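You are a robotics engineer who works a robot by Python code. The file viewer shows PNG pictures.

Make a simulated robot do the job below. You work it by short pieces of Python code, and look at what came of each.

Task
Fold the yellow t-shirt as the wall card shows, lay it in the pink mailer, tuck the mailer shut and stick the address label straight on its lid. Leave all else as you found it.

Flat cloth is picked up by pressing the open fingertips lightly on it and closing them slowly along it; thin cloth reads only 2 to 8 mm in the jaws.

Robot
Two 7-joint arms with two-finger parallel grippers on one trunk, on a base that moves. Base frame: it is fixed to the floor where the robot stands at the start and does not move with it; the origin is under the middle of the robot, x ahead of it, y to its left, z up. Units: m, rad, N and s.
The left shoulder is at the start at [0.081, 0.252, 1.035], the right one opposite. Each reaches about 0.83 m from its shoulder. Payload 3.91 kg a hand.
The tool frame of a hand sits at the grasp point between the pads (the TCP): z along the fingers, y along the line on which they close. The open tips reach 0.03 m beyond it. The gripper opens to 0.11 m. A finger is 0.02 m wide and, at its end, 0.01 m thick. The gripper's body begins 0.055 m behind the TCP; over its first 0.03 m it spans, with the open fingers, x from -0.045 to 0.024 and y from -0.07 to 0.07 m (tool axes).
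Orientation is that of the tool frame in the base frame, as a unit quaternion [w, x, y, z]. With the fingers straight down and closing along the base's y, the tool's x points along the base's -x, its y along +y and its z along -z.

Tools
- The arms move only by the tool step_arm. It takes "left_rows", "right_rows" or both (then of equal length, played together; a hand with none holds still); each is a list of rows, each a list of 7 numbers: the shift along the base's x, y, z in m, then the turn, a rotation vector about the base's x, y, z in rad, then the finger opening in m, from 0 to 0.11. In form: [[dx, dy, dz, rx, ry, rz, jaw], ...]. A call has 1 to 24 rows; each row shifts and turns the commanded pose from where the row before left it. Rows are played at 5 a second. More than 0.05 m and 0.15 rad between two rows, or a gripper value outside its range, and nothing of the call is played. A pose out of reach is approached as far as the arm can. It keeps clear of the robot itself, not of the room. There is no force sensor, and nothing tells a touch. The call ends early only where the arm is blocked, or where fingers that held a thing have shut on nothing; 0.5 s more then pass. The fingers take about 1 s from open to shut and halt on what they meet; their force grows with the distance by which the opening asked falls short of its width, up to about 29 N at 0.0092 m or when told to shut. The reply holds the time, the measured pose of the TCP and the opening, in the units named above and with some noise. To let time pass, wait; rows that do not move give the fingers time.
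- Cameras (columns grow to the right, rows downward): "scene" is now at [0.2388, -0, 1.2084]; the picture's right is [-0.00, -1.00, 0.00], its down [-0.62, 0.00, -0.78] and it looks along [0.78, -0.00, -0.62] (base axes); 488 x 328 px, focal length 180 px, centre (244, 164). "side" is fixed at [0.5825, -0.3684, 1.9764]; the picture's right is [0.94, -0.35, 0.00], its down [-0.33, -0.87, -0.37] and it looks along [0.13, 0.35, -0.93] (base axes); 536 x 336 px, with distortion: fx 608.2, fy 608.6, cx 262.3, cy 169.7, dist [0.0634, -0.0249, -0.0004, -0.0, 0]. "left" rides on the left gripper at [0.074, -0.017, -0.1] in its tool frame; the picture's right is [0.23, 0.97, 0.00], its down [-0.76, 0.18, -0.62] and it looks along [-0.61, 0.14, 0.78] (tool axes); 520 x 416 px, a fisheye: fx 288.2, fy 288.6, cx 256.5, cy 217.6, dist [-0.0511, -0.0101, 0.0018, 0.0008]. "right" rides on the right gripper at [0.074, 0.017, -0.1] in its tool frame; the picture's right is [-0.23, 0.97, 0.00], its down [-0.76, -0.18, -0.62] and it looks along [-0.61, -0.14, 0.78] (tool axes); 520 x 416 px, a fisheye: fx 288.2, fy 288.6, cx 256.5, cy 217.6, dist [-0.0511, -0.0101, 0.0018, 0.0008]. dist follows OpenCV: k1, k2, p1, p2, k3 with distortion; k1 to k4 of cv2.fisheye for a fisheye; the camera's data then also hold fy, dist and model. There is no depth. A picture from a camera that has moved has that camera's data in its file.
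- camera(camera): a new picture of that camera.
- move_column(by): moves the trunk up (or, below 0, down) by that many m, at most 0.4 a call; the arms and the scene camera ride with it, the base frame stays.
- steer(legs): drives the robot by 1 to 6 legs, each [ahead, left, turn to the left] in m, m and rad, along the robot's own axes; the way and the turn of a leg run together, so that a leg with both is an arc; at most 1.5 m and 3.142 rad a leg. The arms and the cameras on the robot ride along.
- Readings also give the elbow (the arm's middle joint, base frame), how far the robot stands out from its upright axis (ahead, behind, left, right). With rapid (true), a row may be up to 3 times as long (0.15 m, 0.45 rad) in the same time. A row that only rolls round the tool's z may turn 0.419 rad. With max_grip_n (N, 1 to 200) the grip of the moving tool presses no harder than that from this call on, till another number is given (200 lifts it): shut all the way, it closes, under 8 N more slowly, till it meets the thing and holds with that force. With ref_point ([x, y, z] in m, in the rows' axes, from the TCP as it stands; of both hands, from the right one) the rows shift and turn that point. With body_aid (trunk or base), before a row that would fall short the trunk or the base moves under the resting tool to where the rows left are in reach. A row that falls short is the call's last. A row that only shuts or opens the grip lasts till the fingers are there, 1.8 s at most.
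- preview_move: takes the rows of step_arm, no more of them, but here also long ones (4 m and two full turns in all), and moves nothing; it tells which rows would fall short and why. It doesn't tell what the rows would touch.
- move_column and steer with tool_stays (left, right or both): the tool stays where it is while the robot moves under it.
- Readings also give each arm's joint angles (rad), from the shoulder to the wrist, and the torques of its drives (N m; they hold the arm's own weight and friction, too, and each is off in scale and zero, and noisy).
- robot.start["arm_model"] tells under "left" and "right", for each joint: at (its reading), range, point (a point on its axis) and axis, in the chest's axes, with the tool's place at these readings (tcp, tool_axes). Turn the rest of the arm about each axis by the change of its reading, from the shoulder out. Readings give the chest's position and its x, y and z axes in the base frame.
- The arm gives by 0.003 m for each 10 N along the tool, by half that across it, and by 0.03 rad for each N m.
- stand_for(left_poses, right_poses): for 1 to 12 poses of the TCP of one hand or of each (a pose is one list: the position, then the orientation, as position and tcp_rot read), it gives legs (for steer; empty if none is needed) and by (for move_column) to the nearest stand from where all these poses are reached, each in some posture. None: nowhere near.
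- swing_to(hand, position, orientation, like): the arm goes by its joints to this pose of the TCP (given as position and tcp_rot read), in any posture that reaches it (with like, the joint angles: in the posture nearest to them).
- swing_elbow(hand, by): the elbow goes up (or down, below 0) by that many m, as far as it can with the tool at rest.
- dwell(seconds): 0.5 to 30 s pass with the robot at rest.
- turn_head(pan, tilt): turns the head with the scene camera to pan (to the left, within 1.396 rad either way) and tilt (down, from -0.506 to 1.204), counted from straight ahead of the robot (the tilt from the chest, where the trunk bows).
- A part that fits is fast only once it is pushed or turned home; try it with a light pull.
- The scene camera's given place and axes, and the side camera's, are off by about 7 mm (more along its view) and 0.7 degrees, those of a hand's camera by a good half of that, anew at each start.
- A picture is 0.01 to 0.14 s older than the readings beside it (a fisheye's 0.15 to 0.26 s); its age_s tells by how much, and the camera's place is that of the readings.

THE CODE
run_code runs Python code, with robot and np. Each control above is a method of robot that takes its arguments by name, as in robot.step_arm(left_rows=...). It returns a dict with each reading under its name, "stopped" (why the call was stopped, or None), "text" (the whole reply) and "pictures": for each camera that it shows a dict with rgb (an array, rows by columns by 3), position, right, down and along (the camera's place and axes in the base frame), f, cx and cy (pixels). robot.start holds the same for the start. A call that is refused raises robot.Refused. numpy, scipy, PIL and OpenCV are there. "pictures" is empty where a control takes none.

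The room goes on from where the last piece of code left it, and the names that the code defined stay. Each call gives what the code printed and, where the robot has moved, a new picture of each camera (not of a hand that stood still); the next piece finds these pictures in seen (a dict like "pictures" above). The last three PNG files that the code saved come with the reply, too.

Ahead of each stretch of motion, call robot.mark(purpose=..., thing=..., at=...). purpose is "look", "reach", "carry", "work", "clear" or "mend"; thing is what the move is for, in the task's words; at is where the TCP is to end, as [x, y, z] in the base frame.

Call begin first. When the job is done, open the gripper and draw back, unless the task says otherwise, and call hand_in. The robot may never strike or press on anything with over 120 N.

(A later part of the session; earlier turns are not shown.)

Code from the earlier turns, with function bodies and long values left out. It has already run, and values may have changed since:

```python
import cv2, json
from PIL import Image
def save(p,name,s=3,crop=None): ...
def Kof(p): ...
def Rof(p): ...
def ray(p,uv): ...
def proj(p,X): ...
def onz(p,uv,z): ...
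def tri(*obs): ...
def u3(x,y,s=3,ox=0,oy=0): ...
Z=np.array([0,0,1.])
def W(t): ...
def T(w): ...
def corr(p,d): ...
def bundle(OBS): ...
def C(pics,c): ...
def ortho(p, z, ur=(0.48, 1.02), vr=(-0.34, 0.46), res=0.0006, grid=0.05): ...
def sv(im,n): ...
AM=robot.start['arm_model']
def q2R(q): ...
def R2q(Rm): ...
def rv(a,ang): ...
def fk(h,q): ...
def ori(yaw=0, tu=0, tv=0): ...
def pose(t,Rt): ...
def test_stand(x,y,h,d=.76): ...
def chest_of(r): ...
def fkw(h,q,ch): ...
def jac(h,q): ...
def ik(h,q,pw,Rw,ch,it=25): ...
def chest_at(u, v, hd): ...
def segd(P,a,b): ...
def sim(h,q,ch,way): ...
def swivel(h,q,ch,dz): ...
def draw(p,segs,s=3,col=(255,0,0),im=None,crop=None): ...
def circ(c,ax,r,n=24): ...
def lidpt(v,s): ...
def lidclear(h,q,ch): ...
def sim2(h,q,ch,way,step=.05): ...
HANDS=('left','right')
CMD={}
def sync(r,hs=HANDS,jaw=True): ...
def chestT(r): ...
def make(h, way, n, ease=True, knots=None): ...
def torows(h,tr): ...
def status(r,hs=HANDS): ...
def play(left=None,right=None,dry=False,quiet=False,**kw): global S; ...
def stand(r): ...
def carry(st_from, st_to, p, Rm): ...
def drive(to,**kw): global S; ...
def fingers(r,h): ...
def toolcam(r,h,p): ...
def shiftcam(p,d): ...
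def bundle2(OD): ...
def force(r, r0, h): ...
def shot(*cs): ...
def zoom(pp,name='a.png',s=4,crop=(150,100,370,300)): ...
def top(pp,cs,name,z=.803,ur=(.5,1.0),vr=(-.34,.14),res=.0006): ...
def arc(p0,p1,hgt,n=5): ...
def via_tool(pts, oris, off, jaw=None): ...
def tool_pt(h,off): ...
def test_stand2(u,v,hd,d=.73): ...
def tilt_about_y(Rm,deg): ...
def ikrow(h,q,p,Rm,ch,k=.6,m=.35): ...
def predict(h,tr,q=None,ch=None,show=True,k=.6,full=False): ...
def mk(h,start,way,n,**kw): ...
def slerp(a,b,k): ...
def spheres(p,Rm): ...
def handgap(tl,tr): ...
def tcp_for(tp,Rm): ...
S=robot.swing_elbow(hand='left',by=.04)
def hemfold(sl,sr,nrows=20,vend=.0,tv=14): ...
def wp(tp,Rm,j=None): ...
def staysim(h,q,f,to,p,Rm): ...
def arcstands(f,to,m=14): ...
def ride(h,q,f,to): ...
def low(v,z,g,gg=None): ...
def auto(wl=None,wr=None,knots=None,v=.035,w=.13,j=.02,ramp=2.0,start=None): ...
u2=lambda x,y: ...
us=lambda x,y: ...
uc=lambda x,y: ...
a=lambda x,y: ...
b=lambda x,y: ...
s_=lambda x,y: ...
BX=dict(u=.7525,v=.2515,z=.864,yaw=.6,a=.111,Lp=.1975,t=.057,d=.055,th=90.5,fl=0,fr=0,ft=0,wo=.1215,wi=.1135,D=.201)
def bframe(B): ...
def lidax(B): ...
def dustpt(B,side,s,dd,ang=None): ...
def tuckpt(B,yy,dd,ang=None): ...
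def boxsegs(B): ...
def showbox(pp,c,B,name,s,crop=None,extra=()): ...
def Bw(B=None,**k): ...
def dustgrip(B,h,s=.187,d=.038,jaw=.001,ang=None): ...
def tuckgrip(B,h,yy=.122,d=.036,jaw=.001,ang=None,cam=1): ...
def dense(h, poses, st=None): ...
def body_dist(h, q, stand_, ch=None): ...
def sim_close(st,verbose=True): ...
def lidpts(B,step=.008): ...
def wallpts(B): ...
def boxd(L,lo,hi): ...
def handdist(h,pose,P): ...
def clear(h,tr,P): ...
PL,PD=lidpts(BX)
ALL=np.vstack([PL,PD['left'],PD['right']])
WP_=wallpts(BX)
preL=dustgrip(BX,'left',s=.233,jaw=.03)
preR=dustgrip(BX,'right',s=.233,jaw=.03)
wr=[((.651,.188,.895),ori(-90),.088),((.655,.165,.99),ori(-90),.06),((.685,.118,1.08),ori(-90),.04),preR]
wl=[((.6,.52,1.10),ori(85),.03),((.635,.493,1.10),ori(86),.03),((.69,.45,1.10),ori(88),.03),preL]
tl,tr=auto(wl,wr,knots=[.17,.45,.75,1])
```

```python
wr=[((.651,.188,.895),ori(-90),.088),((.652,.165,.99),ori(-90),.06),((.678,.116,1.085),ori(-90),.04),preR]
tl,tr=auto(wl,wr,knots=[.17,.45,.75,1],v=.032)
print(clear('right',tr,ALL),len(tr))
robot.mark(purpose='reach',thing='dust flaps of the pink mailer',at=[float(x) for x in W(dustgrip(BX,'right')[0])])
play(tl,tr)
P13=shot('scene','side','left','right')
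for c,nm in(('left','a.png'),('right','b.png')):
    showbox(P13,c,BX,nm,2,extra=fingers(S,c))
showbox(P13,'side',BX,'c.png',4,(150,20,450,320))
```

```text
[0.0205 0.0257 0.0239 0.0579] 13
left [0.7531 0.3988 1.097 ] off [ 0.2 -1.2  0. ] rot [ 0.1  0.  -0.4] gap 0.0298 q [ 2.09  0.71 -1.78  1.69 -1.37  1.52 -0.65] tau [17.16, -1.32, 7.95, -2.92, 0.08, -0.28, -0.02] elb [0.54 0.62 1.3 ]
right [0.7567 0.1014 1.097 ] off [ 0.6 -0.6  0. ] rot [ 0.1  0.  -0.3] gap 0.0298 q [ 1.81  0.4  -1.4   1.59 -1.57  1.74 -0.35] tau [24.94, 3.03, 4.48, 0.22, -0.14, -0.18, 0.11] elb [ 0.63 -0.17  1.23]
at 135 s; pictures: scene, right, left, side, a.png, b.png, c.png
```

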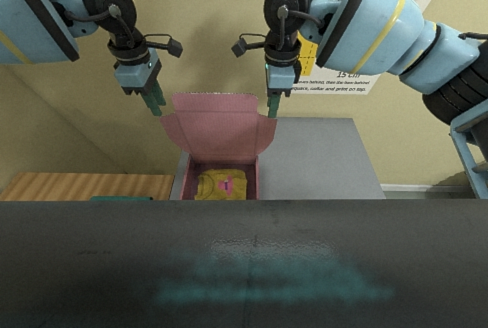

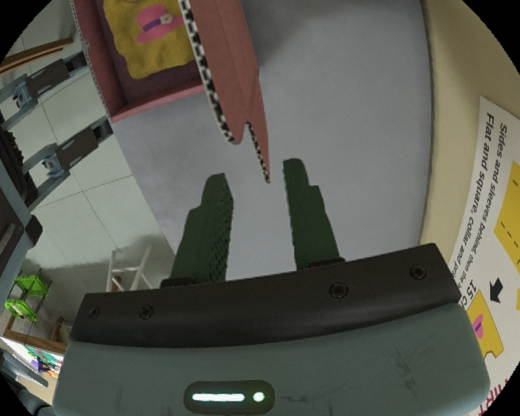

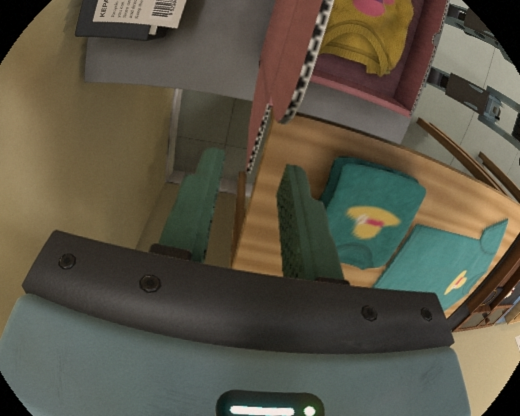

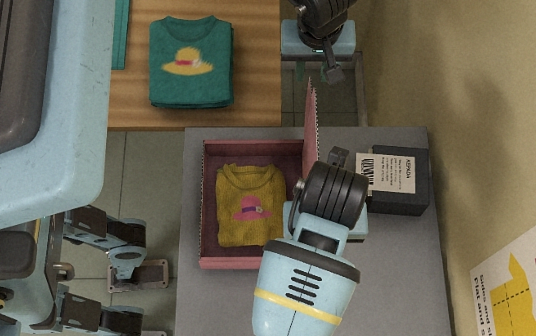

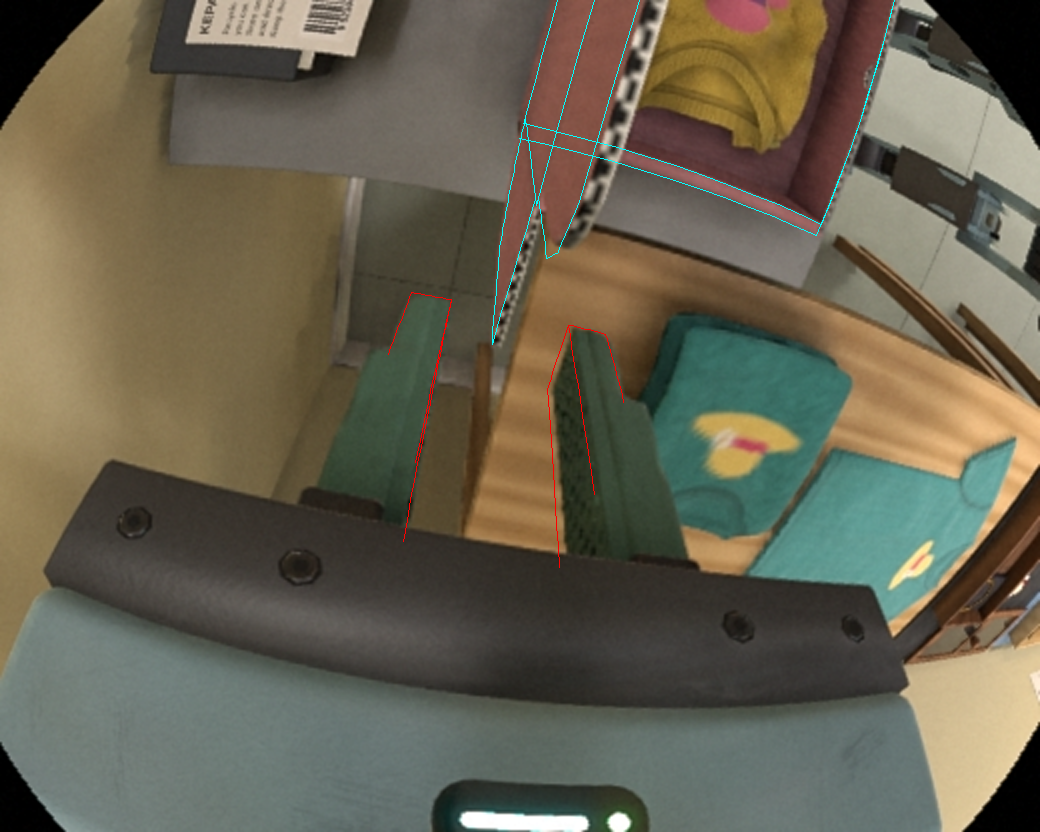

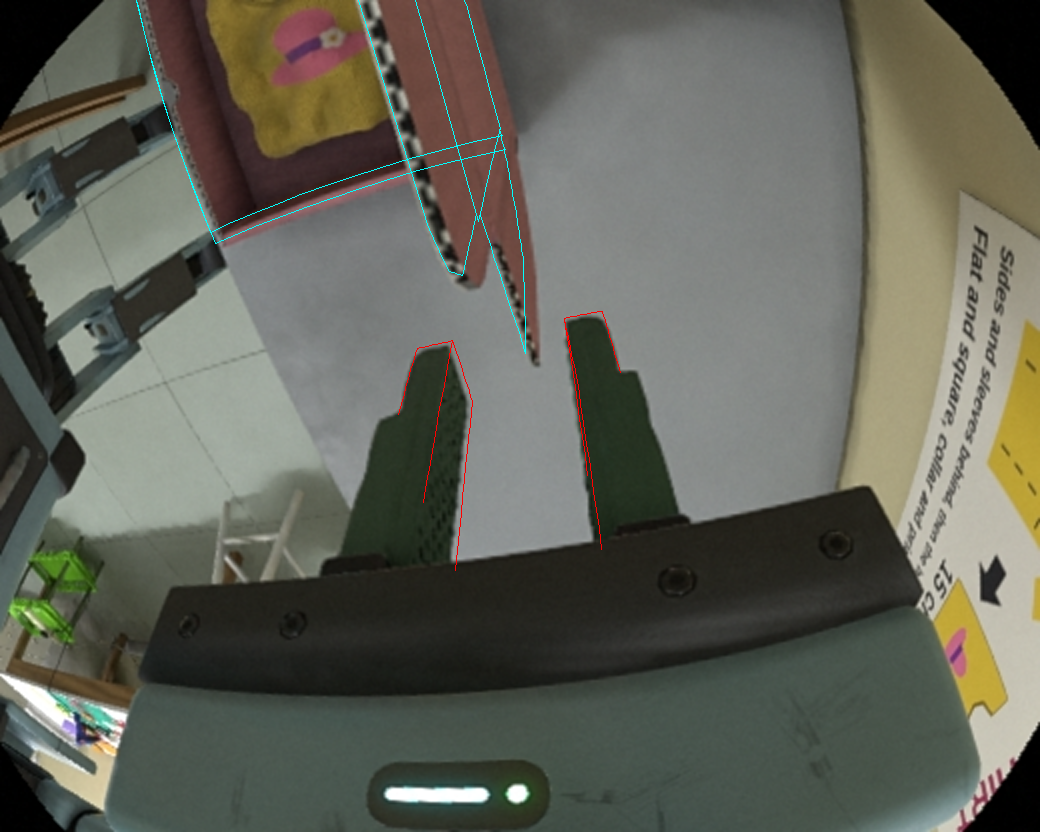

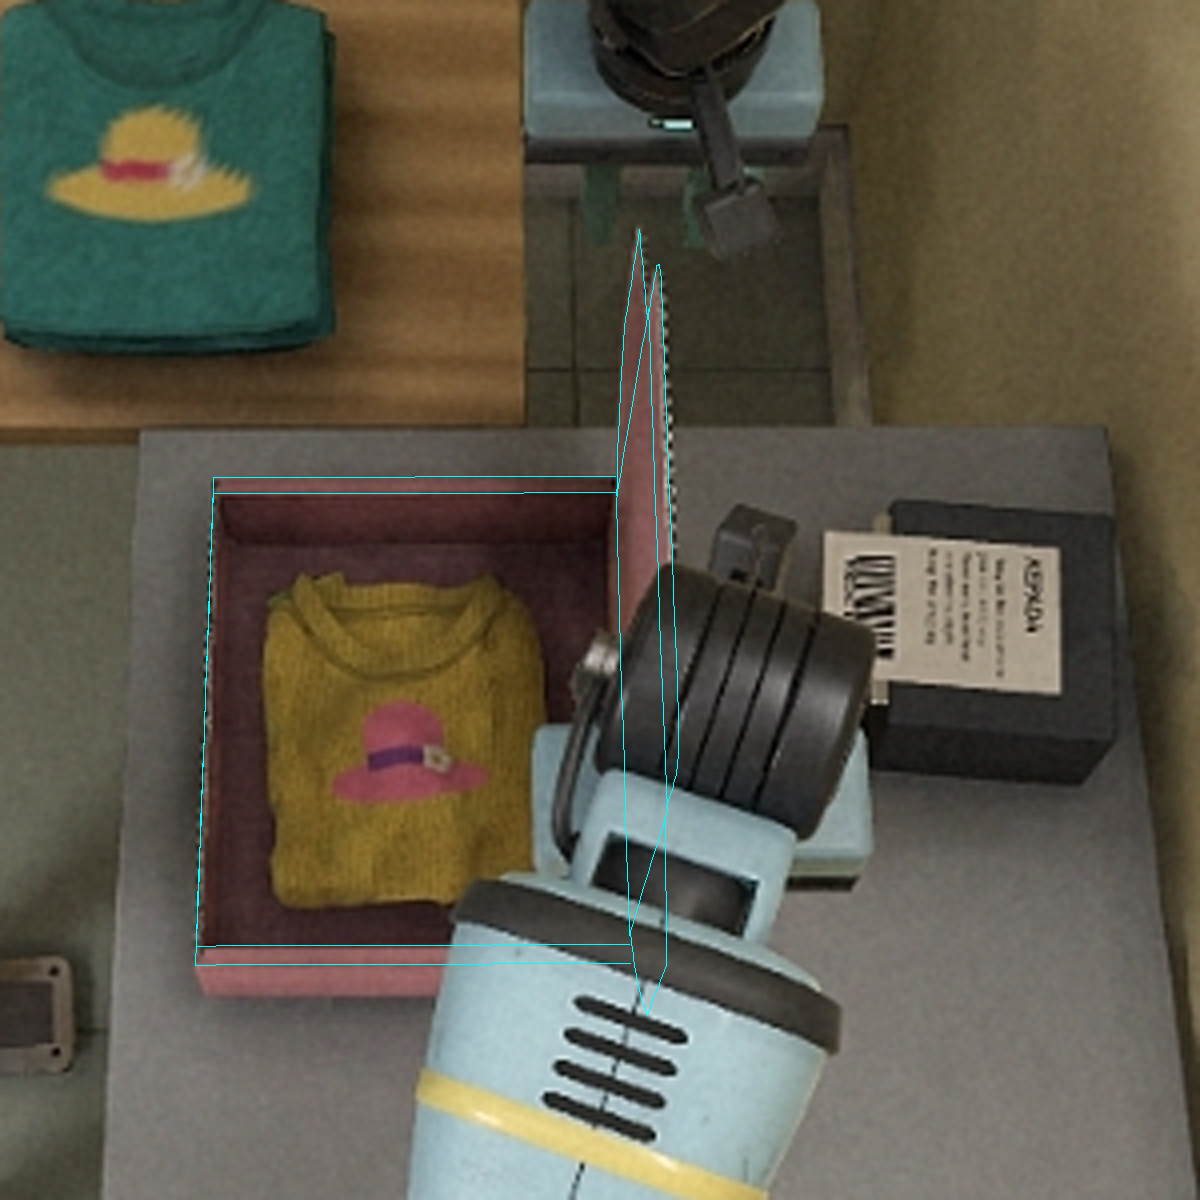

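```python
OFF={}
for h,px in(('left',(497,346)),('right',(537,363))):
    X=T(onz(C(P13,h),u3(*px,2),1.035)); OFF[h]=X-dustpt(BX,h,.171,.055); OFF[h][2]=0; print(h,X.round(4),OFF[h].round(4))
def dg(B,h,**k):
    p,Rm,j=dustgrip(B,h,**k); return (p+OFF[h],Rm,j)
wl=[dg(BX,'left',s=.205,jaw=.026),dg(BX,'left',jaw=.016)]; wr=[dg(BX,'right',s=.205,jaw=.026),dg(BX,'right',jaw=.016)]
tl,tr=auto(wl,wr,knots=[.55,1],v=.02)
for j in(.008,.001,.001):
    tl.append([tl[-1][0],tl[-1][1],j]); tr.append([tr[-1][0],tr[-1][1],j])
print([round(x[2],4) for x in tl])
r0=play(tl,tr)
P14=shot('scene','side','left','right')
```

```text
left [0.7504 0.4173 1.035 ] [-0.0018  0.0003  0.    ]
right [0.7587 0.0805 1.035 ] [ 0.003  -0.0045  0.    ]
[np.float64(0.0293), np.float64(0.0278), np.float64(0.0253), np.float64(0.0195), np.float64(0.016), 0.008, 0.001, 0.001]
left [0.7514 0.3992 1.0506] off [ 0.7 -1.1 -0.4] rot [ 0.1  0.1 -0. ] gap 0.0022 q [ 2.03  0.71 -1.84  1.71 -1.42  1.44 -0.63] tau [16.86, -1.19, 8.25, -2.66, 0.23, -0.19, -0.03] elb [0.55 0.63 1.28]
right [0.7591 0.0961 1.0508] off [ 0.5 -1.4 -0.2] rot [ 0.  -0.1 -0.1] gap 0.002 q [ 1.74  0.42 -1.44  1.6  -1.63  1.68 -0.36] tau [25.11, 2.93, 4.35, 0.47, -0.02, -0.11, 0.11] elb [ 0.63 -0.18  1.21]
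at 138 s; pictures: scene, right, left, side
```

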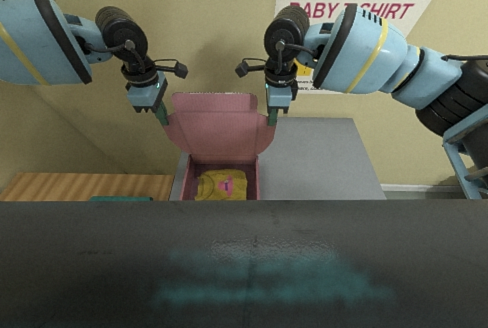

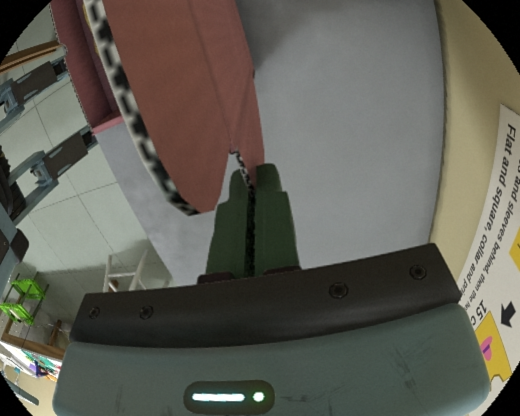

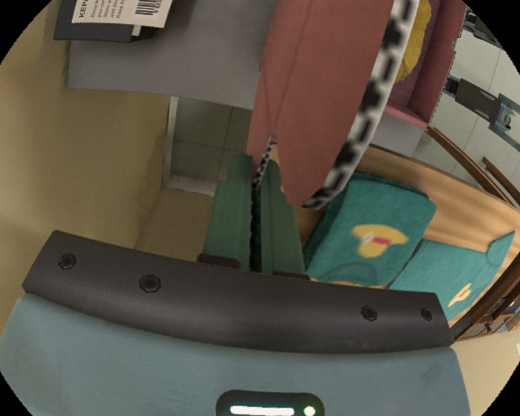

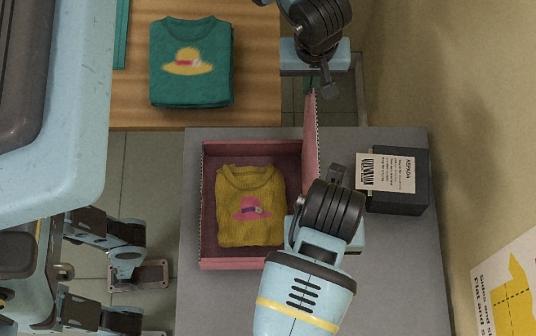

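```python
A=np.linspace(0,93,10)[1:]
wl=[dg(BX,'left',ang=a) for a in A]; wr=[dg(BX,'right',ang=a) for a in A]
tl,tr=auto(wl,wr,w=.12)
print(len(tl),handgap(tl,tr).min()); predict('left',tl,k=1); predict('right',tr,k=1)
print(robot.preview_move(left_rows=torows('left',tl),right_rows=torows('right',tr))['text'])
robot.mark(purpose='work',thing='dust flaps of the pink mailer',at=[float(x) for x in W(wr[-1][0])])
r1=play(tl,tr)
P15=shot('scene','side','left','right')
B1=Bw(fl=93,fr=93)
for c,nm in(('left','a.png'),('right','b.png')):
    showbox(P15,c,B1,nm,2,extra=fingers(S,c))
showbox(P15,'scene',B1,'c.png',6,(130,50,330,210))
```

```text
16 0.062
left q [ 2.1   0.68 -1.9   1.86 -1.39  1.37  1.16] err 0.0001 margin 0.57 lid 0.010 step 0.13 elbow [0.55 0.61 1.3 ]
right q [ 1.77  0.34 -1.47  1.68 -1.61  1.66  1.41] err 0.0001 margin 0.33 lid 0.005 step 0.13 elbow [ 0.63 -0.16  1.22]
every row is in reach
left [0.7137 0.3587 1.0507] off [ 0.5 -1.2 -0.6] rot [ 0.3  0.3 -0. ] gap 0.0021 q [ 2.09  0.67 -1.89  1.86 -1.4   1.38  1.16] tau [16.77, -2.29, 8.33, -2.01, 0.25, -0.77, -0.04] elb [0.55 0.61 1.3 ]
right [0.7205 0.1355 1.051 ] off [ 0.2 -1.6 -0.3] rot [-0.  -0.3 -0.3] gap 0.002 q [ 1.71  0.34 -1.4   1.69 -1.66  1.71  1.42] tau [23.58, 1.43, 4.5, 0.72, -0.02, -0.58, 0.14] elb [ 0.63 -0.16  1.2 ]
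at 142 s; pictures: scene, right, left, side, a.png, b.png, c.png
```

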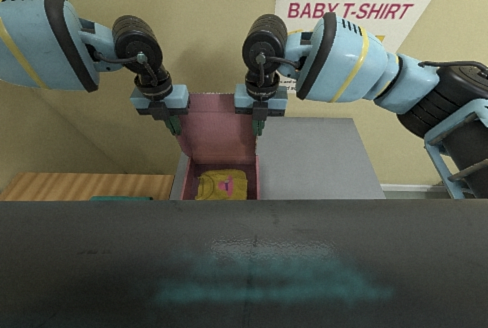

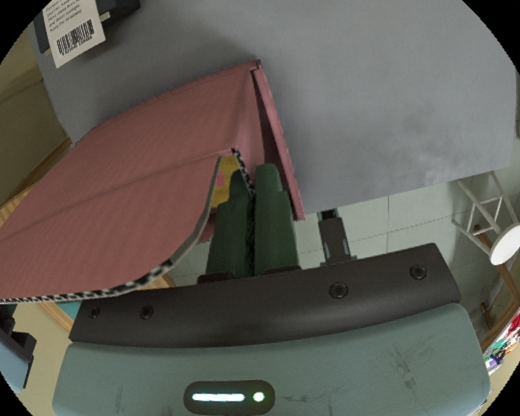

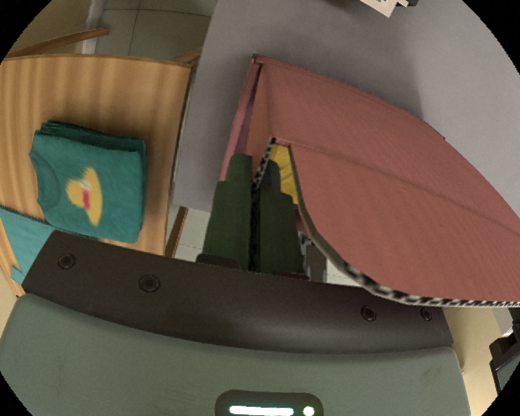

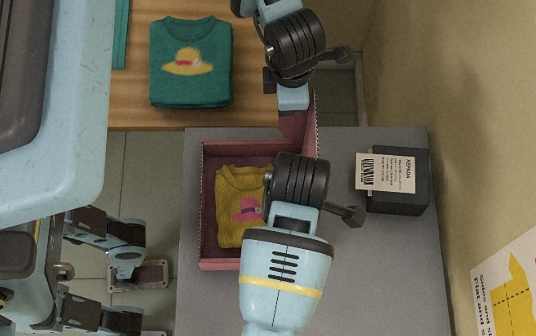

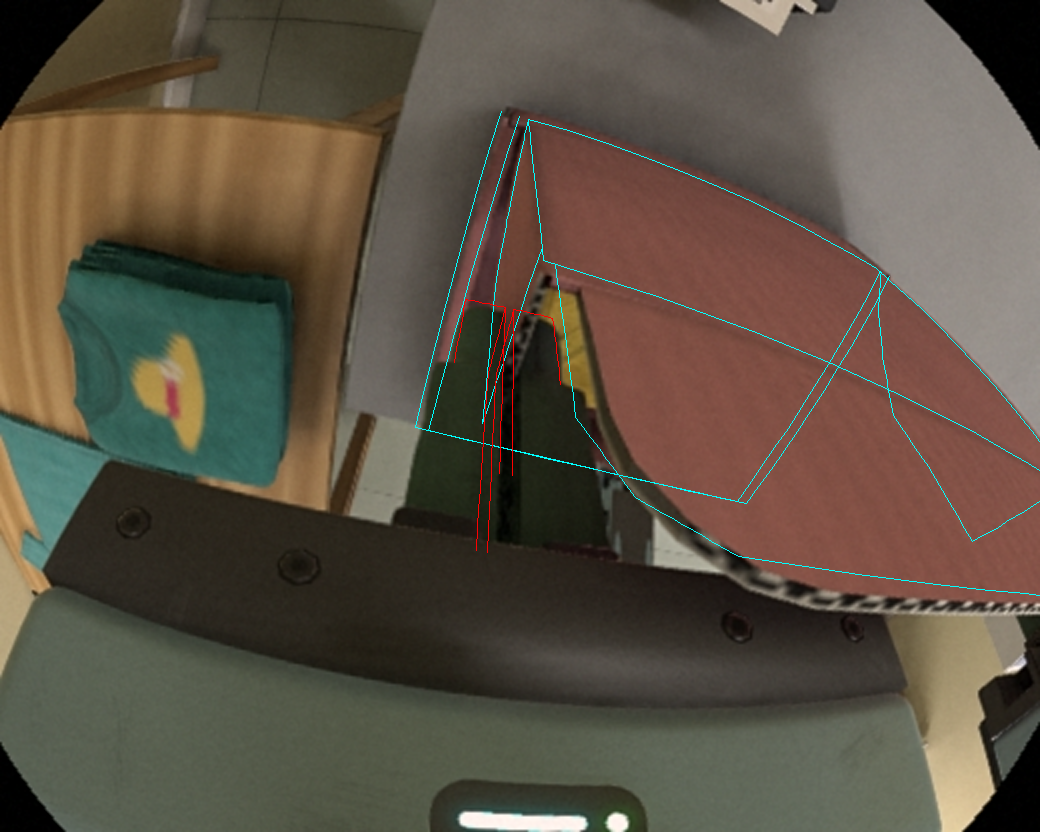

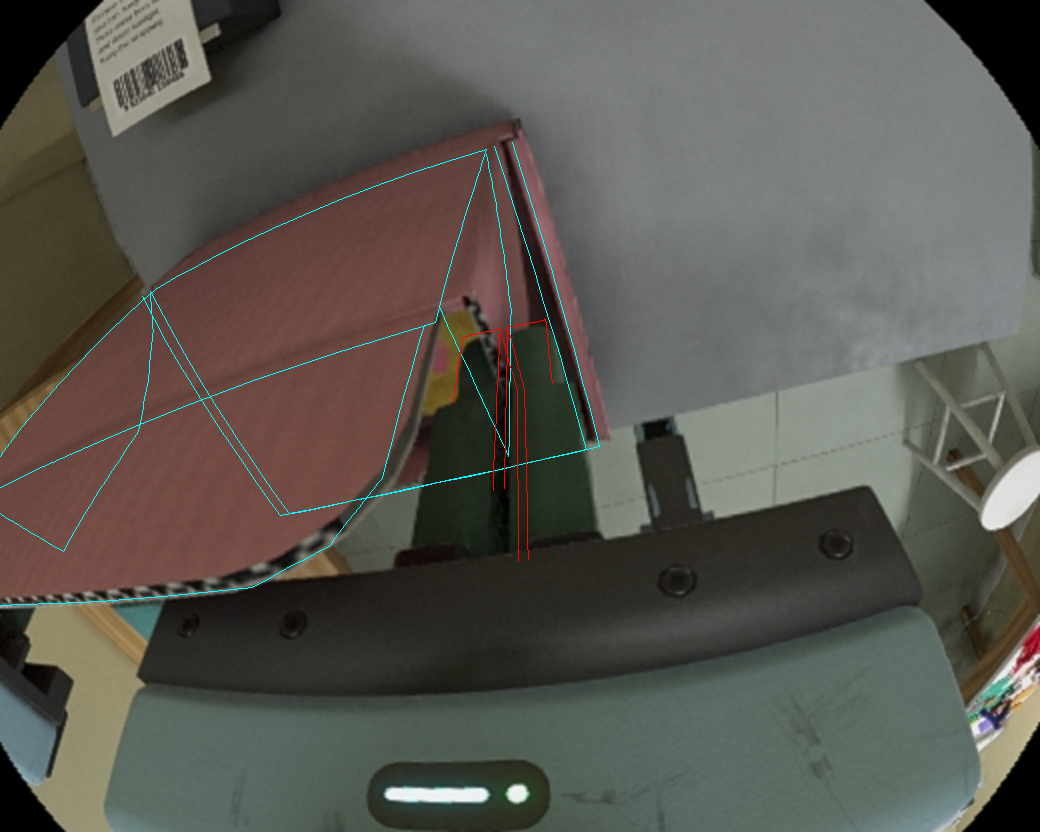

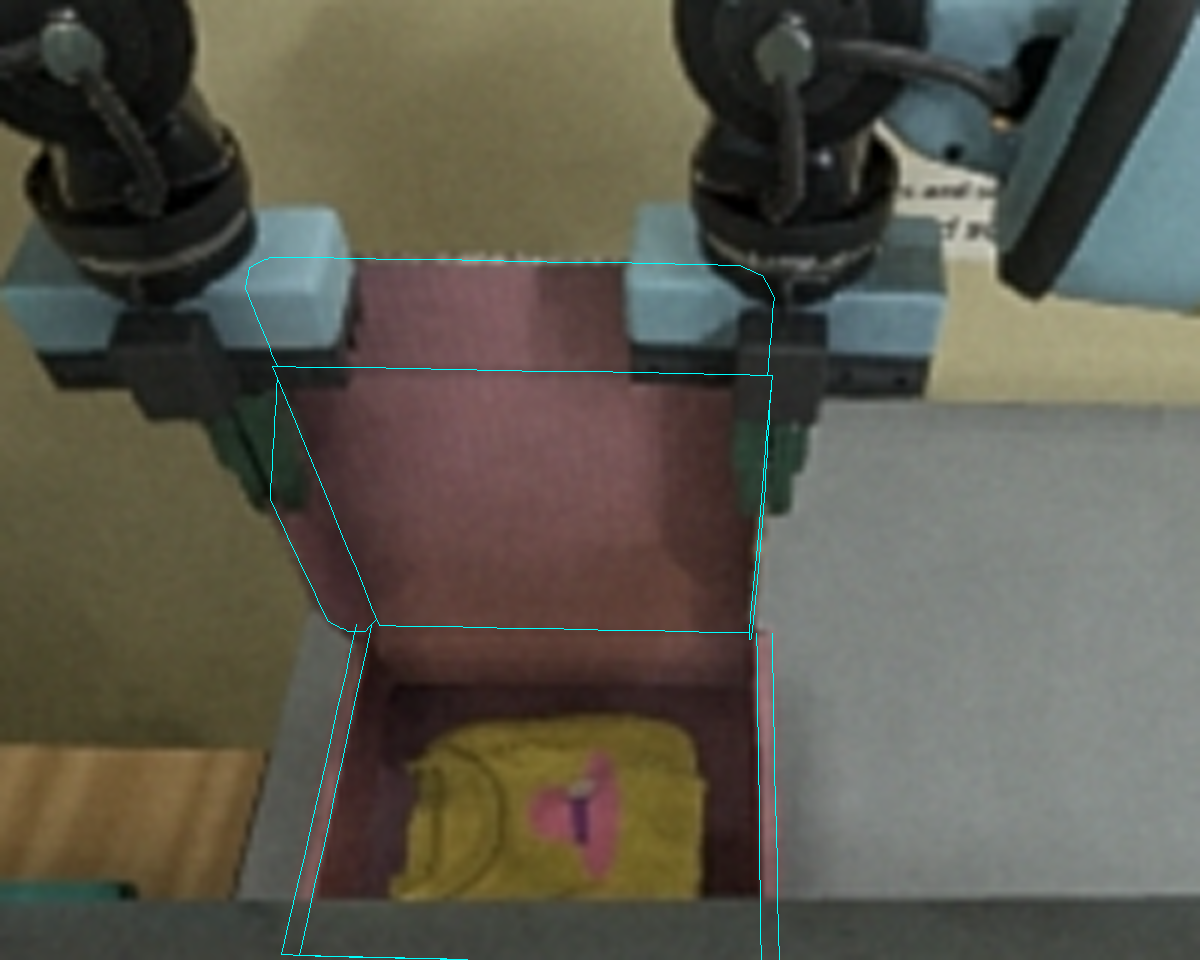

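```python
def leanR(h,lam,pitch=0):
    sg=1 if h=='left' else -1
    return rv([0,1,0],-np.radians(pitch))@ori(180+BX['yaw'],0,-sg*lam)
def pushpose(B,h,c,lam,jaw=.012,pitch=0):
    sg=1 if h=='left' else -1; Rm=leanR(h,lam,pitch)
    sy=np.sign(Rm[:,1]@np.array([0,-sg,0]))   # tool-y side that faces the box centre
    return (np.array(c)-Rm@np.array([0,sy*(.01+jaw/2),.03])+OFF[h],Rm,jaw)
def lidpt(B,h,s,out,nn):
    o,e,y,n=lidax(B); sg=1 if h=='left' else -1
    return o+e*s+y*sg*(B['a']+out)+n*nn
PL,PD=lidpts(BX)
way={}
for h in HANDS:
    way[h]=[dg(BX,h,s=.190,ang=91,jaw=.026),dg(BX,h,s=.222,ang=88,jaw=.03),pushpose(BX,h,lidpt(BX,h,.205,.012,.036),20,.024),pushpose(BX,h,lidpt(BX,h,.195,.04,.033),40)]
tl,tr=auto(way['left'],way['right'],knots=[.15,.4,.7,1],j=.013,v=.025)
print(len(tl))
Qs={}
for h,t in(('left',tl),('right',tr)):
    print(h,clear(h,t,PL)); Qs[h]=predict(h,t,k=1)[-1]
print(robot.preview_move(left_rows=torows('left',tl),right_rows=torows('right',tr))['text'])
cur={'left':tl[-1],'right':tr[-1]}
def chain(h,ways,q,st,**k):
    for wy in ways:
        t=dense(h,wy,st); q=predict(h,t,q,k=1)[-1]; st=t[-1]
    return q,st
for h in HANDS:
    ways=[[pushpose(BX,h,lidpt(BX,h,.16,.03,.033),40),pushpose(BX,h,lidpt(BX,h,.16,-.001,.034),40)],
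          [pushpose(BX,h,lidpt(Bw(th=t),h,.16,-.001,.034),40) for t in np.linspace(90,22,8)[1:]]]
    if h=='right':
        B2=Bw(th=22)
        ways+=[[tuckgrip(B2,h,yy=.16,cam=-1,jaw=.03),tuckgrip(B2,h,yy=.112,cam=-1,jaw=.03)],[tuckgrip(B2,h,yy=.112,cam=-1,ang=a) for a in np.linspace(0,95,8)[1:]]]
    chain(h,ways,Qs[h],cur[h])
```

```text
11
left [0.0279 0.029  0.0127 0.0426]
left q [ 1.88  1.11 -1.69  1.77 -0.94  1.13  0.47] err 0.0000 margin 0.58 lid 0.019 step 0.11 elbow [0.45 0.71 1.24]
right [0.025  0.0231 0.0079 0.0471]
right q [ 1.46  0.83 -1.15  1.9  -1.39  1.19  1.  ] err 0.0001 margin 0.30 lid 0.013 step 0.10 elbow [ 0.55 -0.3   1.16]
every row is in reach
left q [ 1.82  1.04 -1.72  1.81 -1.01  1.    0.53] err 0.0000 margin 0.70 lid 0.037 step 0.05 elbow [0.47 0.7  1.23]
left q [ 1.59  1.22 -1.93  2.13 -1.32  0.63  0.56] err 0.0000 margin 0.36 lid 0.047 step 0.09 elbow [0.41 0.73 1.19]
right q [ 1.42  0.73 -1.21  1.88 -1.5   1.12  1.05] err 0.0000 margin 0.61 lid 0.031 step 0.05 elbow [ 0.56 -0.28  1.14]
right q [ 1.11  0.86 -1.39  2.19 -1.95  0.86  1.24] err 0.0000 margin 0.30 lid 0.040 step 0.09 elbow [ 0.5  -0.31  1.08]
right q [ 0.52  0.87 -1.06  2.12 -0.71  0.47  0.14] err 0.0001 margin 0.27 lid 0.126 step 0.23 elbow [ 0.39 -0.32  1.01]
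right q [ 0.26  0.62 -0.69  1.92 -1.04  0.79 -1.36] err 0.0000 margin 0.40 lid 0.121 step 0.11 elbow [ 0.34 -0.26  0.95]
at 142 s; pictures: scene, side
```

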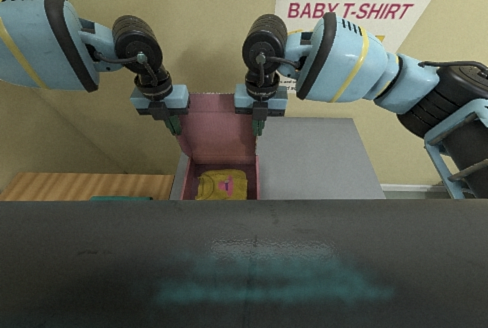

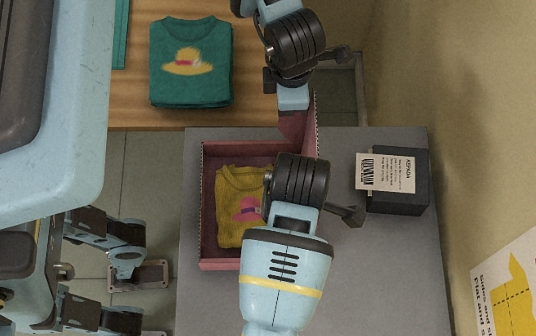

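```python
tl=[[CMD['left'][0],CMD['left'][1],j] for j in(.02,.045)]; tr=[[CMD['right'][0],CMD['right'][1],j] for j in(.02,.045)]
tl=[list(dg(BX,'left',ang=92,jaw=.02)),list(dg(BX,'left',ang=90,jaw=.045))]; tr=[list(dg(BX,'right',ang=92,jaw=.02)),list(dg(BX,'right',ang=90,jaw=.045))]
play(tl,tr)
P16=shot('scene','side','left','right')
B1=Bw(fl=70,fr=70)
for c,nm in(('left','a.png'),('right','b.png')):
    showbox(P16,c,B1,nm,2,extra=fingers(S,c))
showbox(P16,'scene',B1,'c.png',6,(130,50,330,210))
```

```text
left [0.7136 0.36   1.0509] off [ 0.5 -1.9 -0.4] rot [-0.   0.2 -0.1] gap 0.0452 q [ 2.09  0.68 -1.89  1.86 -1.4   1.38  1.1 ] tau [16.83, -2.4, 7.82, -3.05, 0.17, -0.32, -0.12] elb [0.55 0.62 1.3 ]
right [0.7207 0.1341 1.051 ] off [ 0.5 -1.  -0.3] rot [0.1 0.1 0.1] gap 0.0449 q [ 1.71  0.35 -1.4   1.69 -1.65  1.71  1.35] tau [24.79, 1.85, 4.41, 0.39, 0.1, -0.29, 0.07] elb [ 0.63 -0.16  1.2 ]
at 143 s; pictures: scene, right, left, side, a.png, b.png, c.png
```

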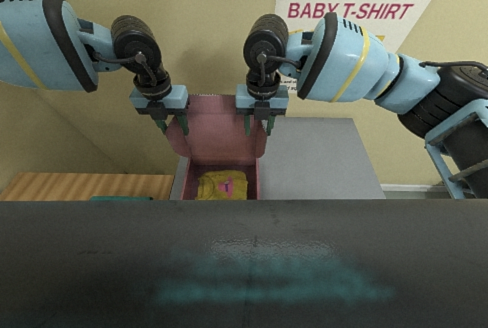

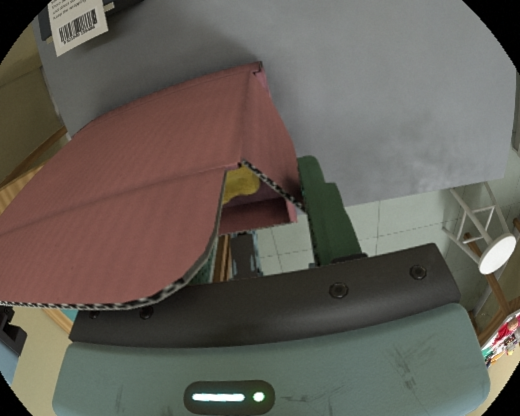

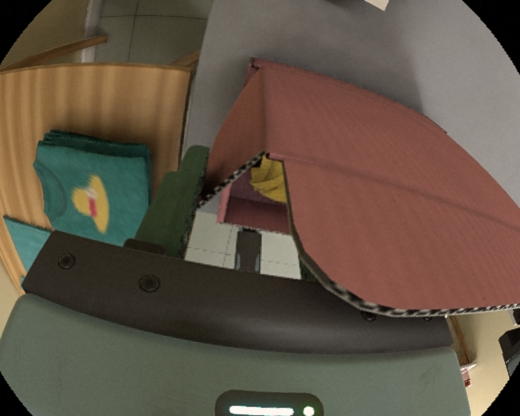

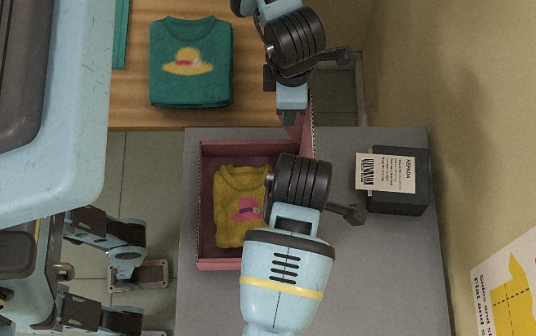

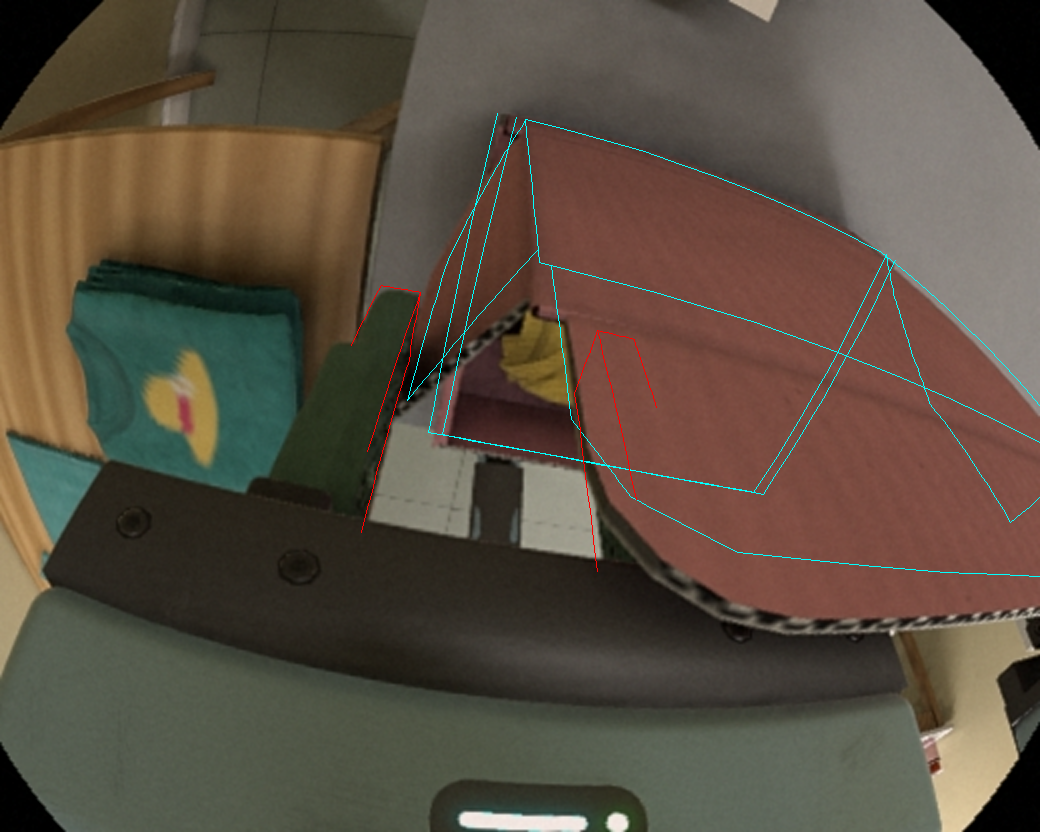

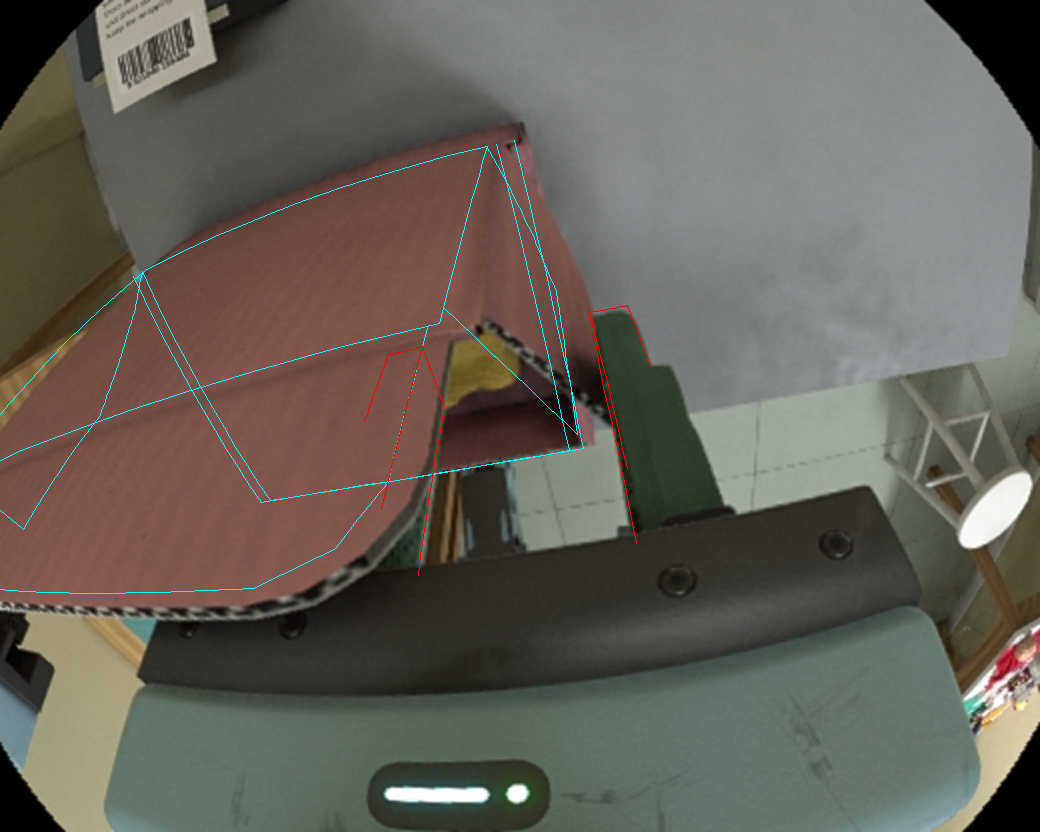

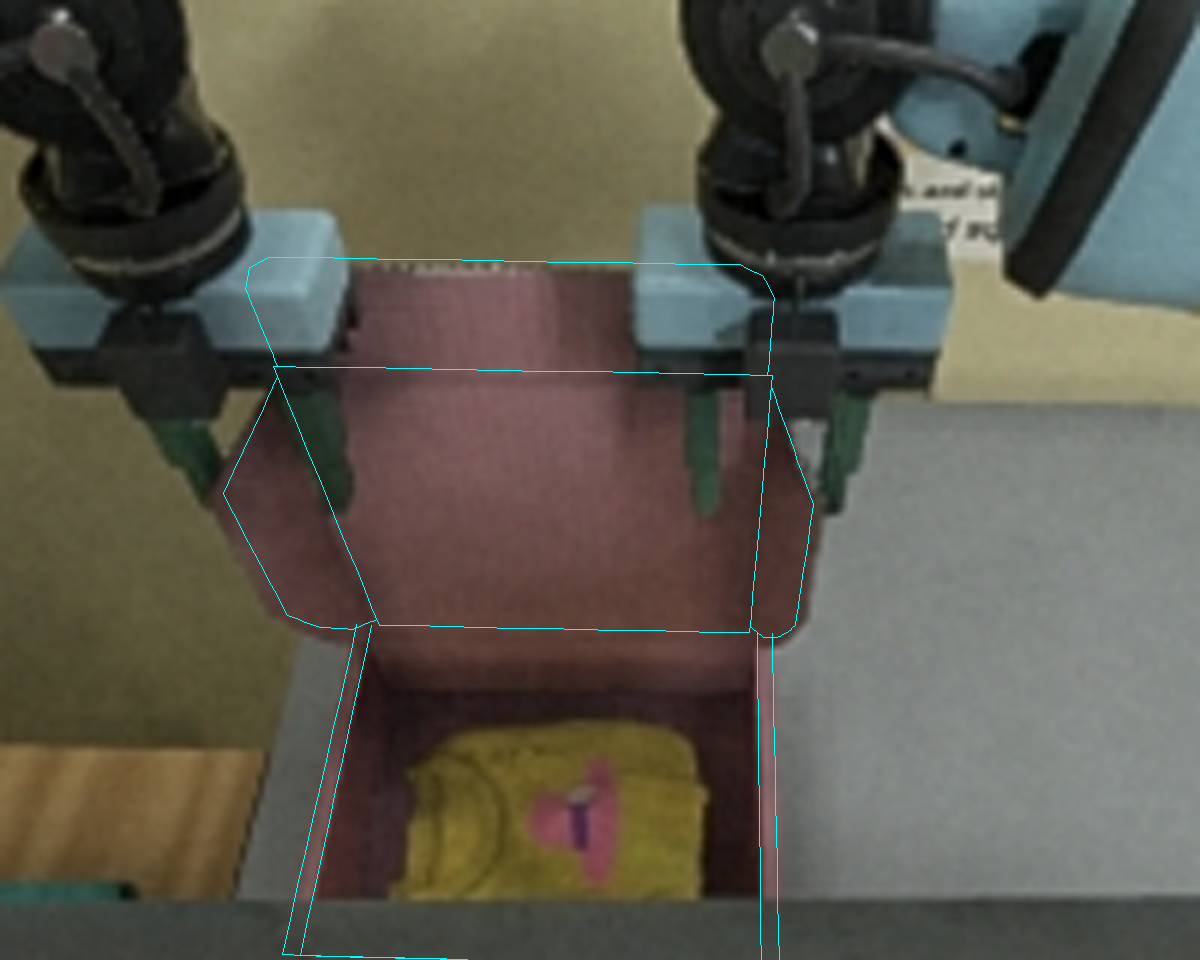

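```python
def shift(p0,p1,box):
    g=lambda p:cv2.GaussianBlur(cv2.cvtColor(p['rgb'],cv2.COLOR_RGB2GRAY).astype(np.float32),(0,0),.7)
    A,Bm=g(p0),g(p1); x0,y0,x1,y1=box; tpl=A[y0:y1,x0:x1]
    res=cv2.matchTemplate(Bm[max(0,y0-15):y1+15,max(0,x0-15):x1+15],tpl,cv2.TM_CCOEFF_NORMED); _,mx,_,loc=cv2.minMaxLoc(res)
    wm=np.array([[1,0,max(0,x0-15)+loc[0]],[0,1,max(0,y0-15)+loc[1]]],np.float32)
    try: _,wm=cv2.findTransformECC(tpl,Bm,wm,cv2.MOTION_TRANSLATION,(3,50,1e-5),None,1)
    except Exception as e: pass
    return np.round([wm[0,2]-x0,wm[1,2]-y0,mx],2)
for nm,P in(('14',P14),('15',P15),('16',P16)):
    print(nm,'FL',shift(P13['side'],P['side'],(196,134,216,156)),'FR',shift(P13['side'],P['side'],(192,250,212,274)),'collar',shift(P13['side'],P['side'],(214,160,260,190)),'disp',shift(P13['side'],P['side'],(390,140,425,200)))
B2=Bw(u=BX['u']-.004,th=89.5,fl=64,fr=64)
showbox(P16,'side',B2,'a.png',6,(185,70,335,280))
im=np.hstack([draw(C(P16,c),[[W(T(p)+OFF[c]) for p in s] for s in boxsegs(B2)],2,col=(0,255,255),crop=(130,30,400,320)) for c in('left','right')]); Image.fromarray(im).save('b.png')
```

```text
14 FL [-1.14  0.68  0.99] FR [-0.11  0.72  0.98] collar [-0.72  0.37  0.97] disp [ 0.01 -0.01  1.  ]
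15 FL [-1.13  1.45  0.98] FR [-0.35  1.73  0.97] collar [-1.21  0.88  0.98] disp [0.04 0.   1.  ]
16 FL [-3.53  1.44  0.98] FR [-2.3   1.75  0.97] collar [-2.78  0.99  0.97] disp [0.05 0.03 1.  ]
at 143 s; pictures: a.png, b.png
```

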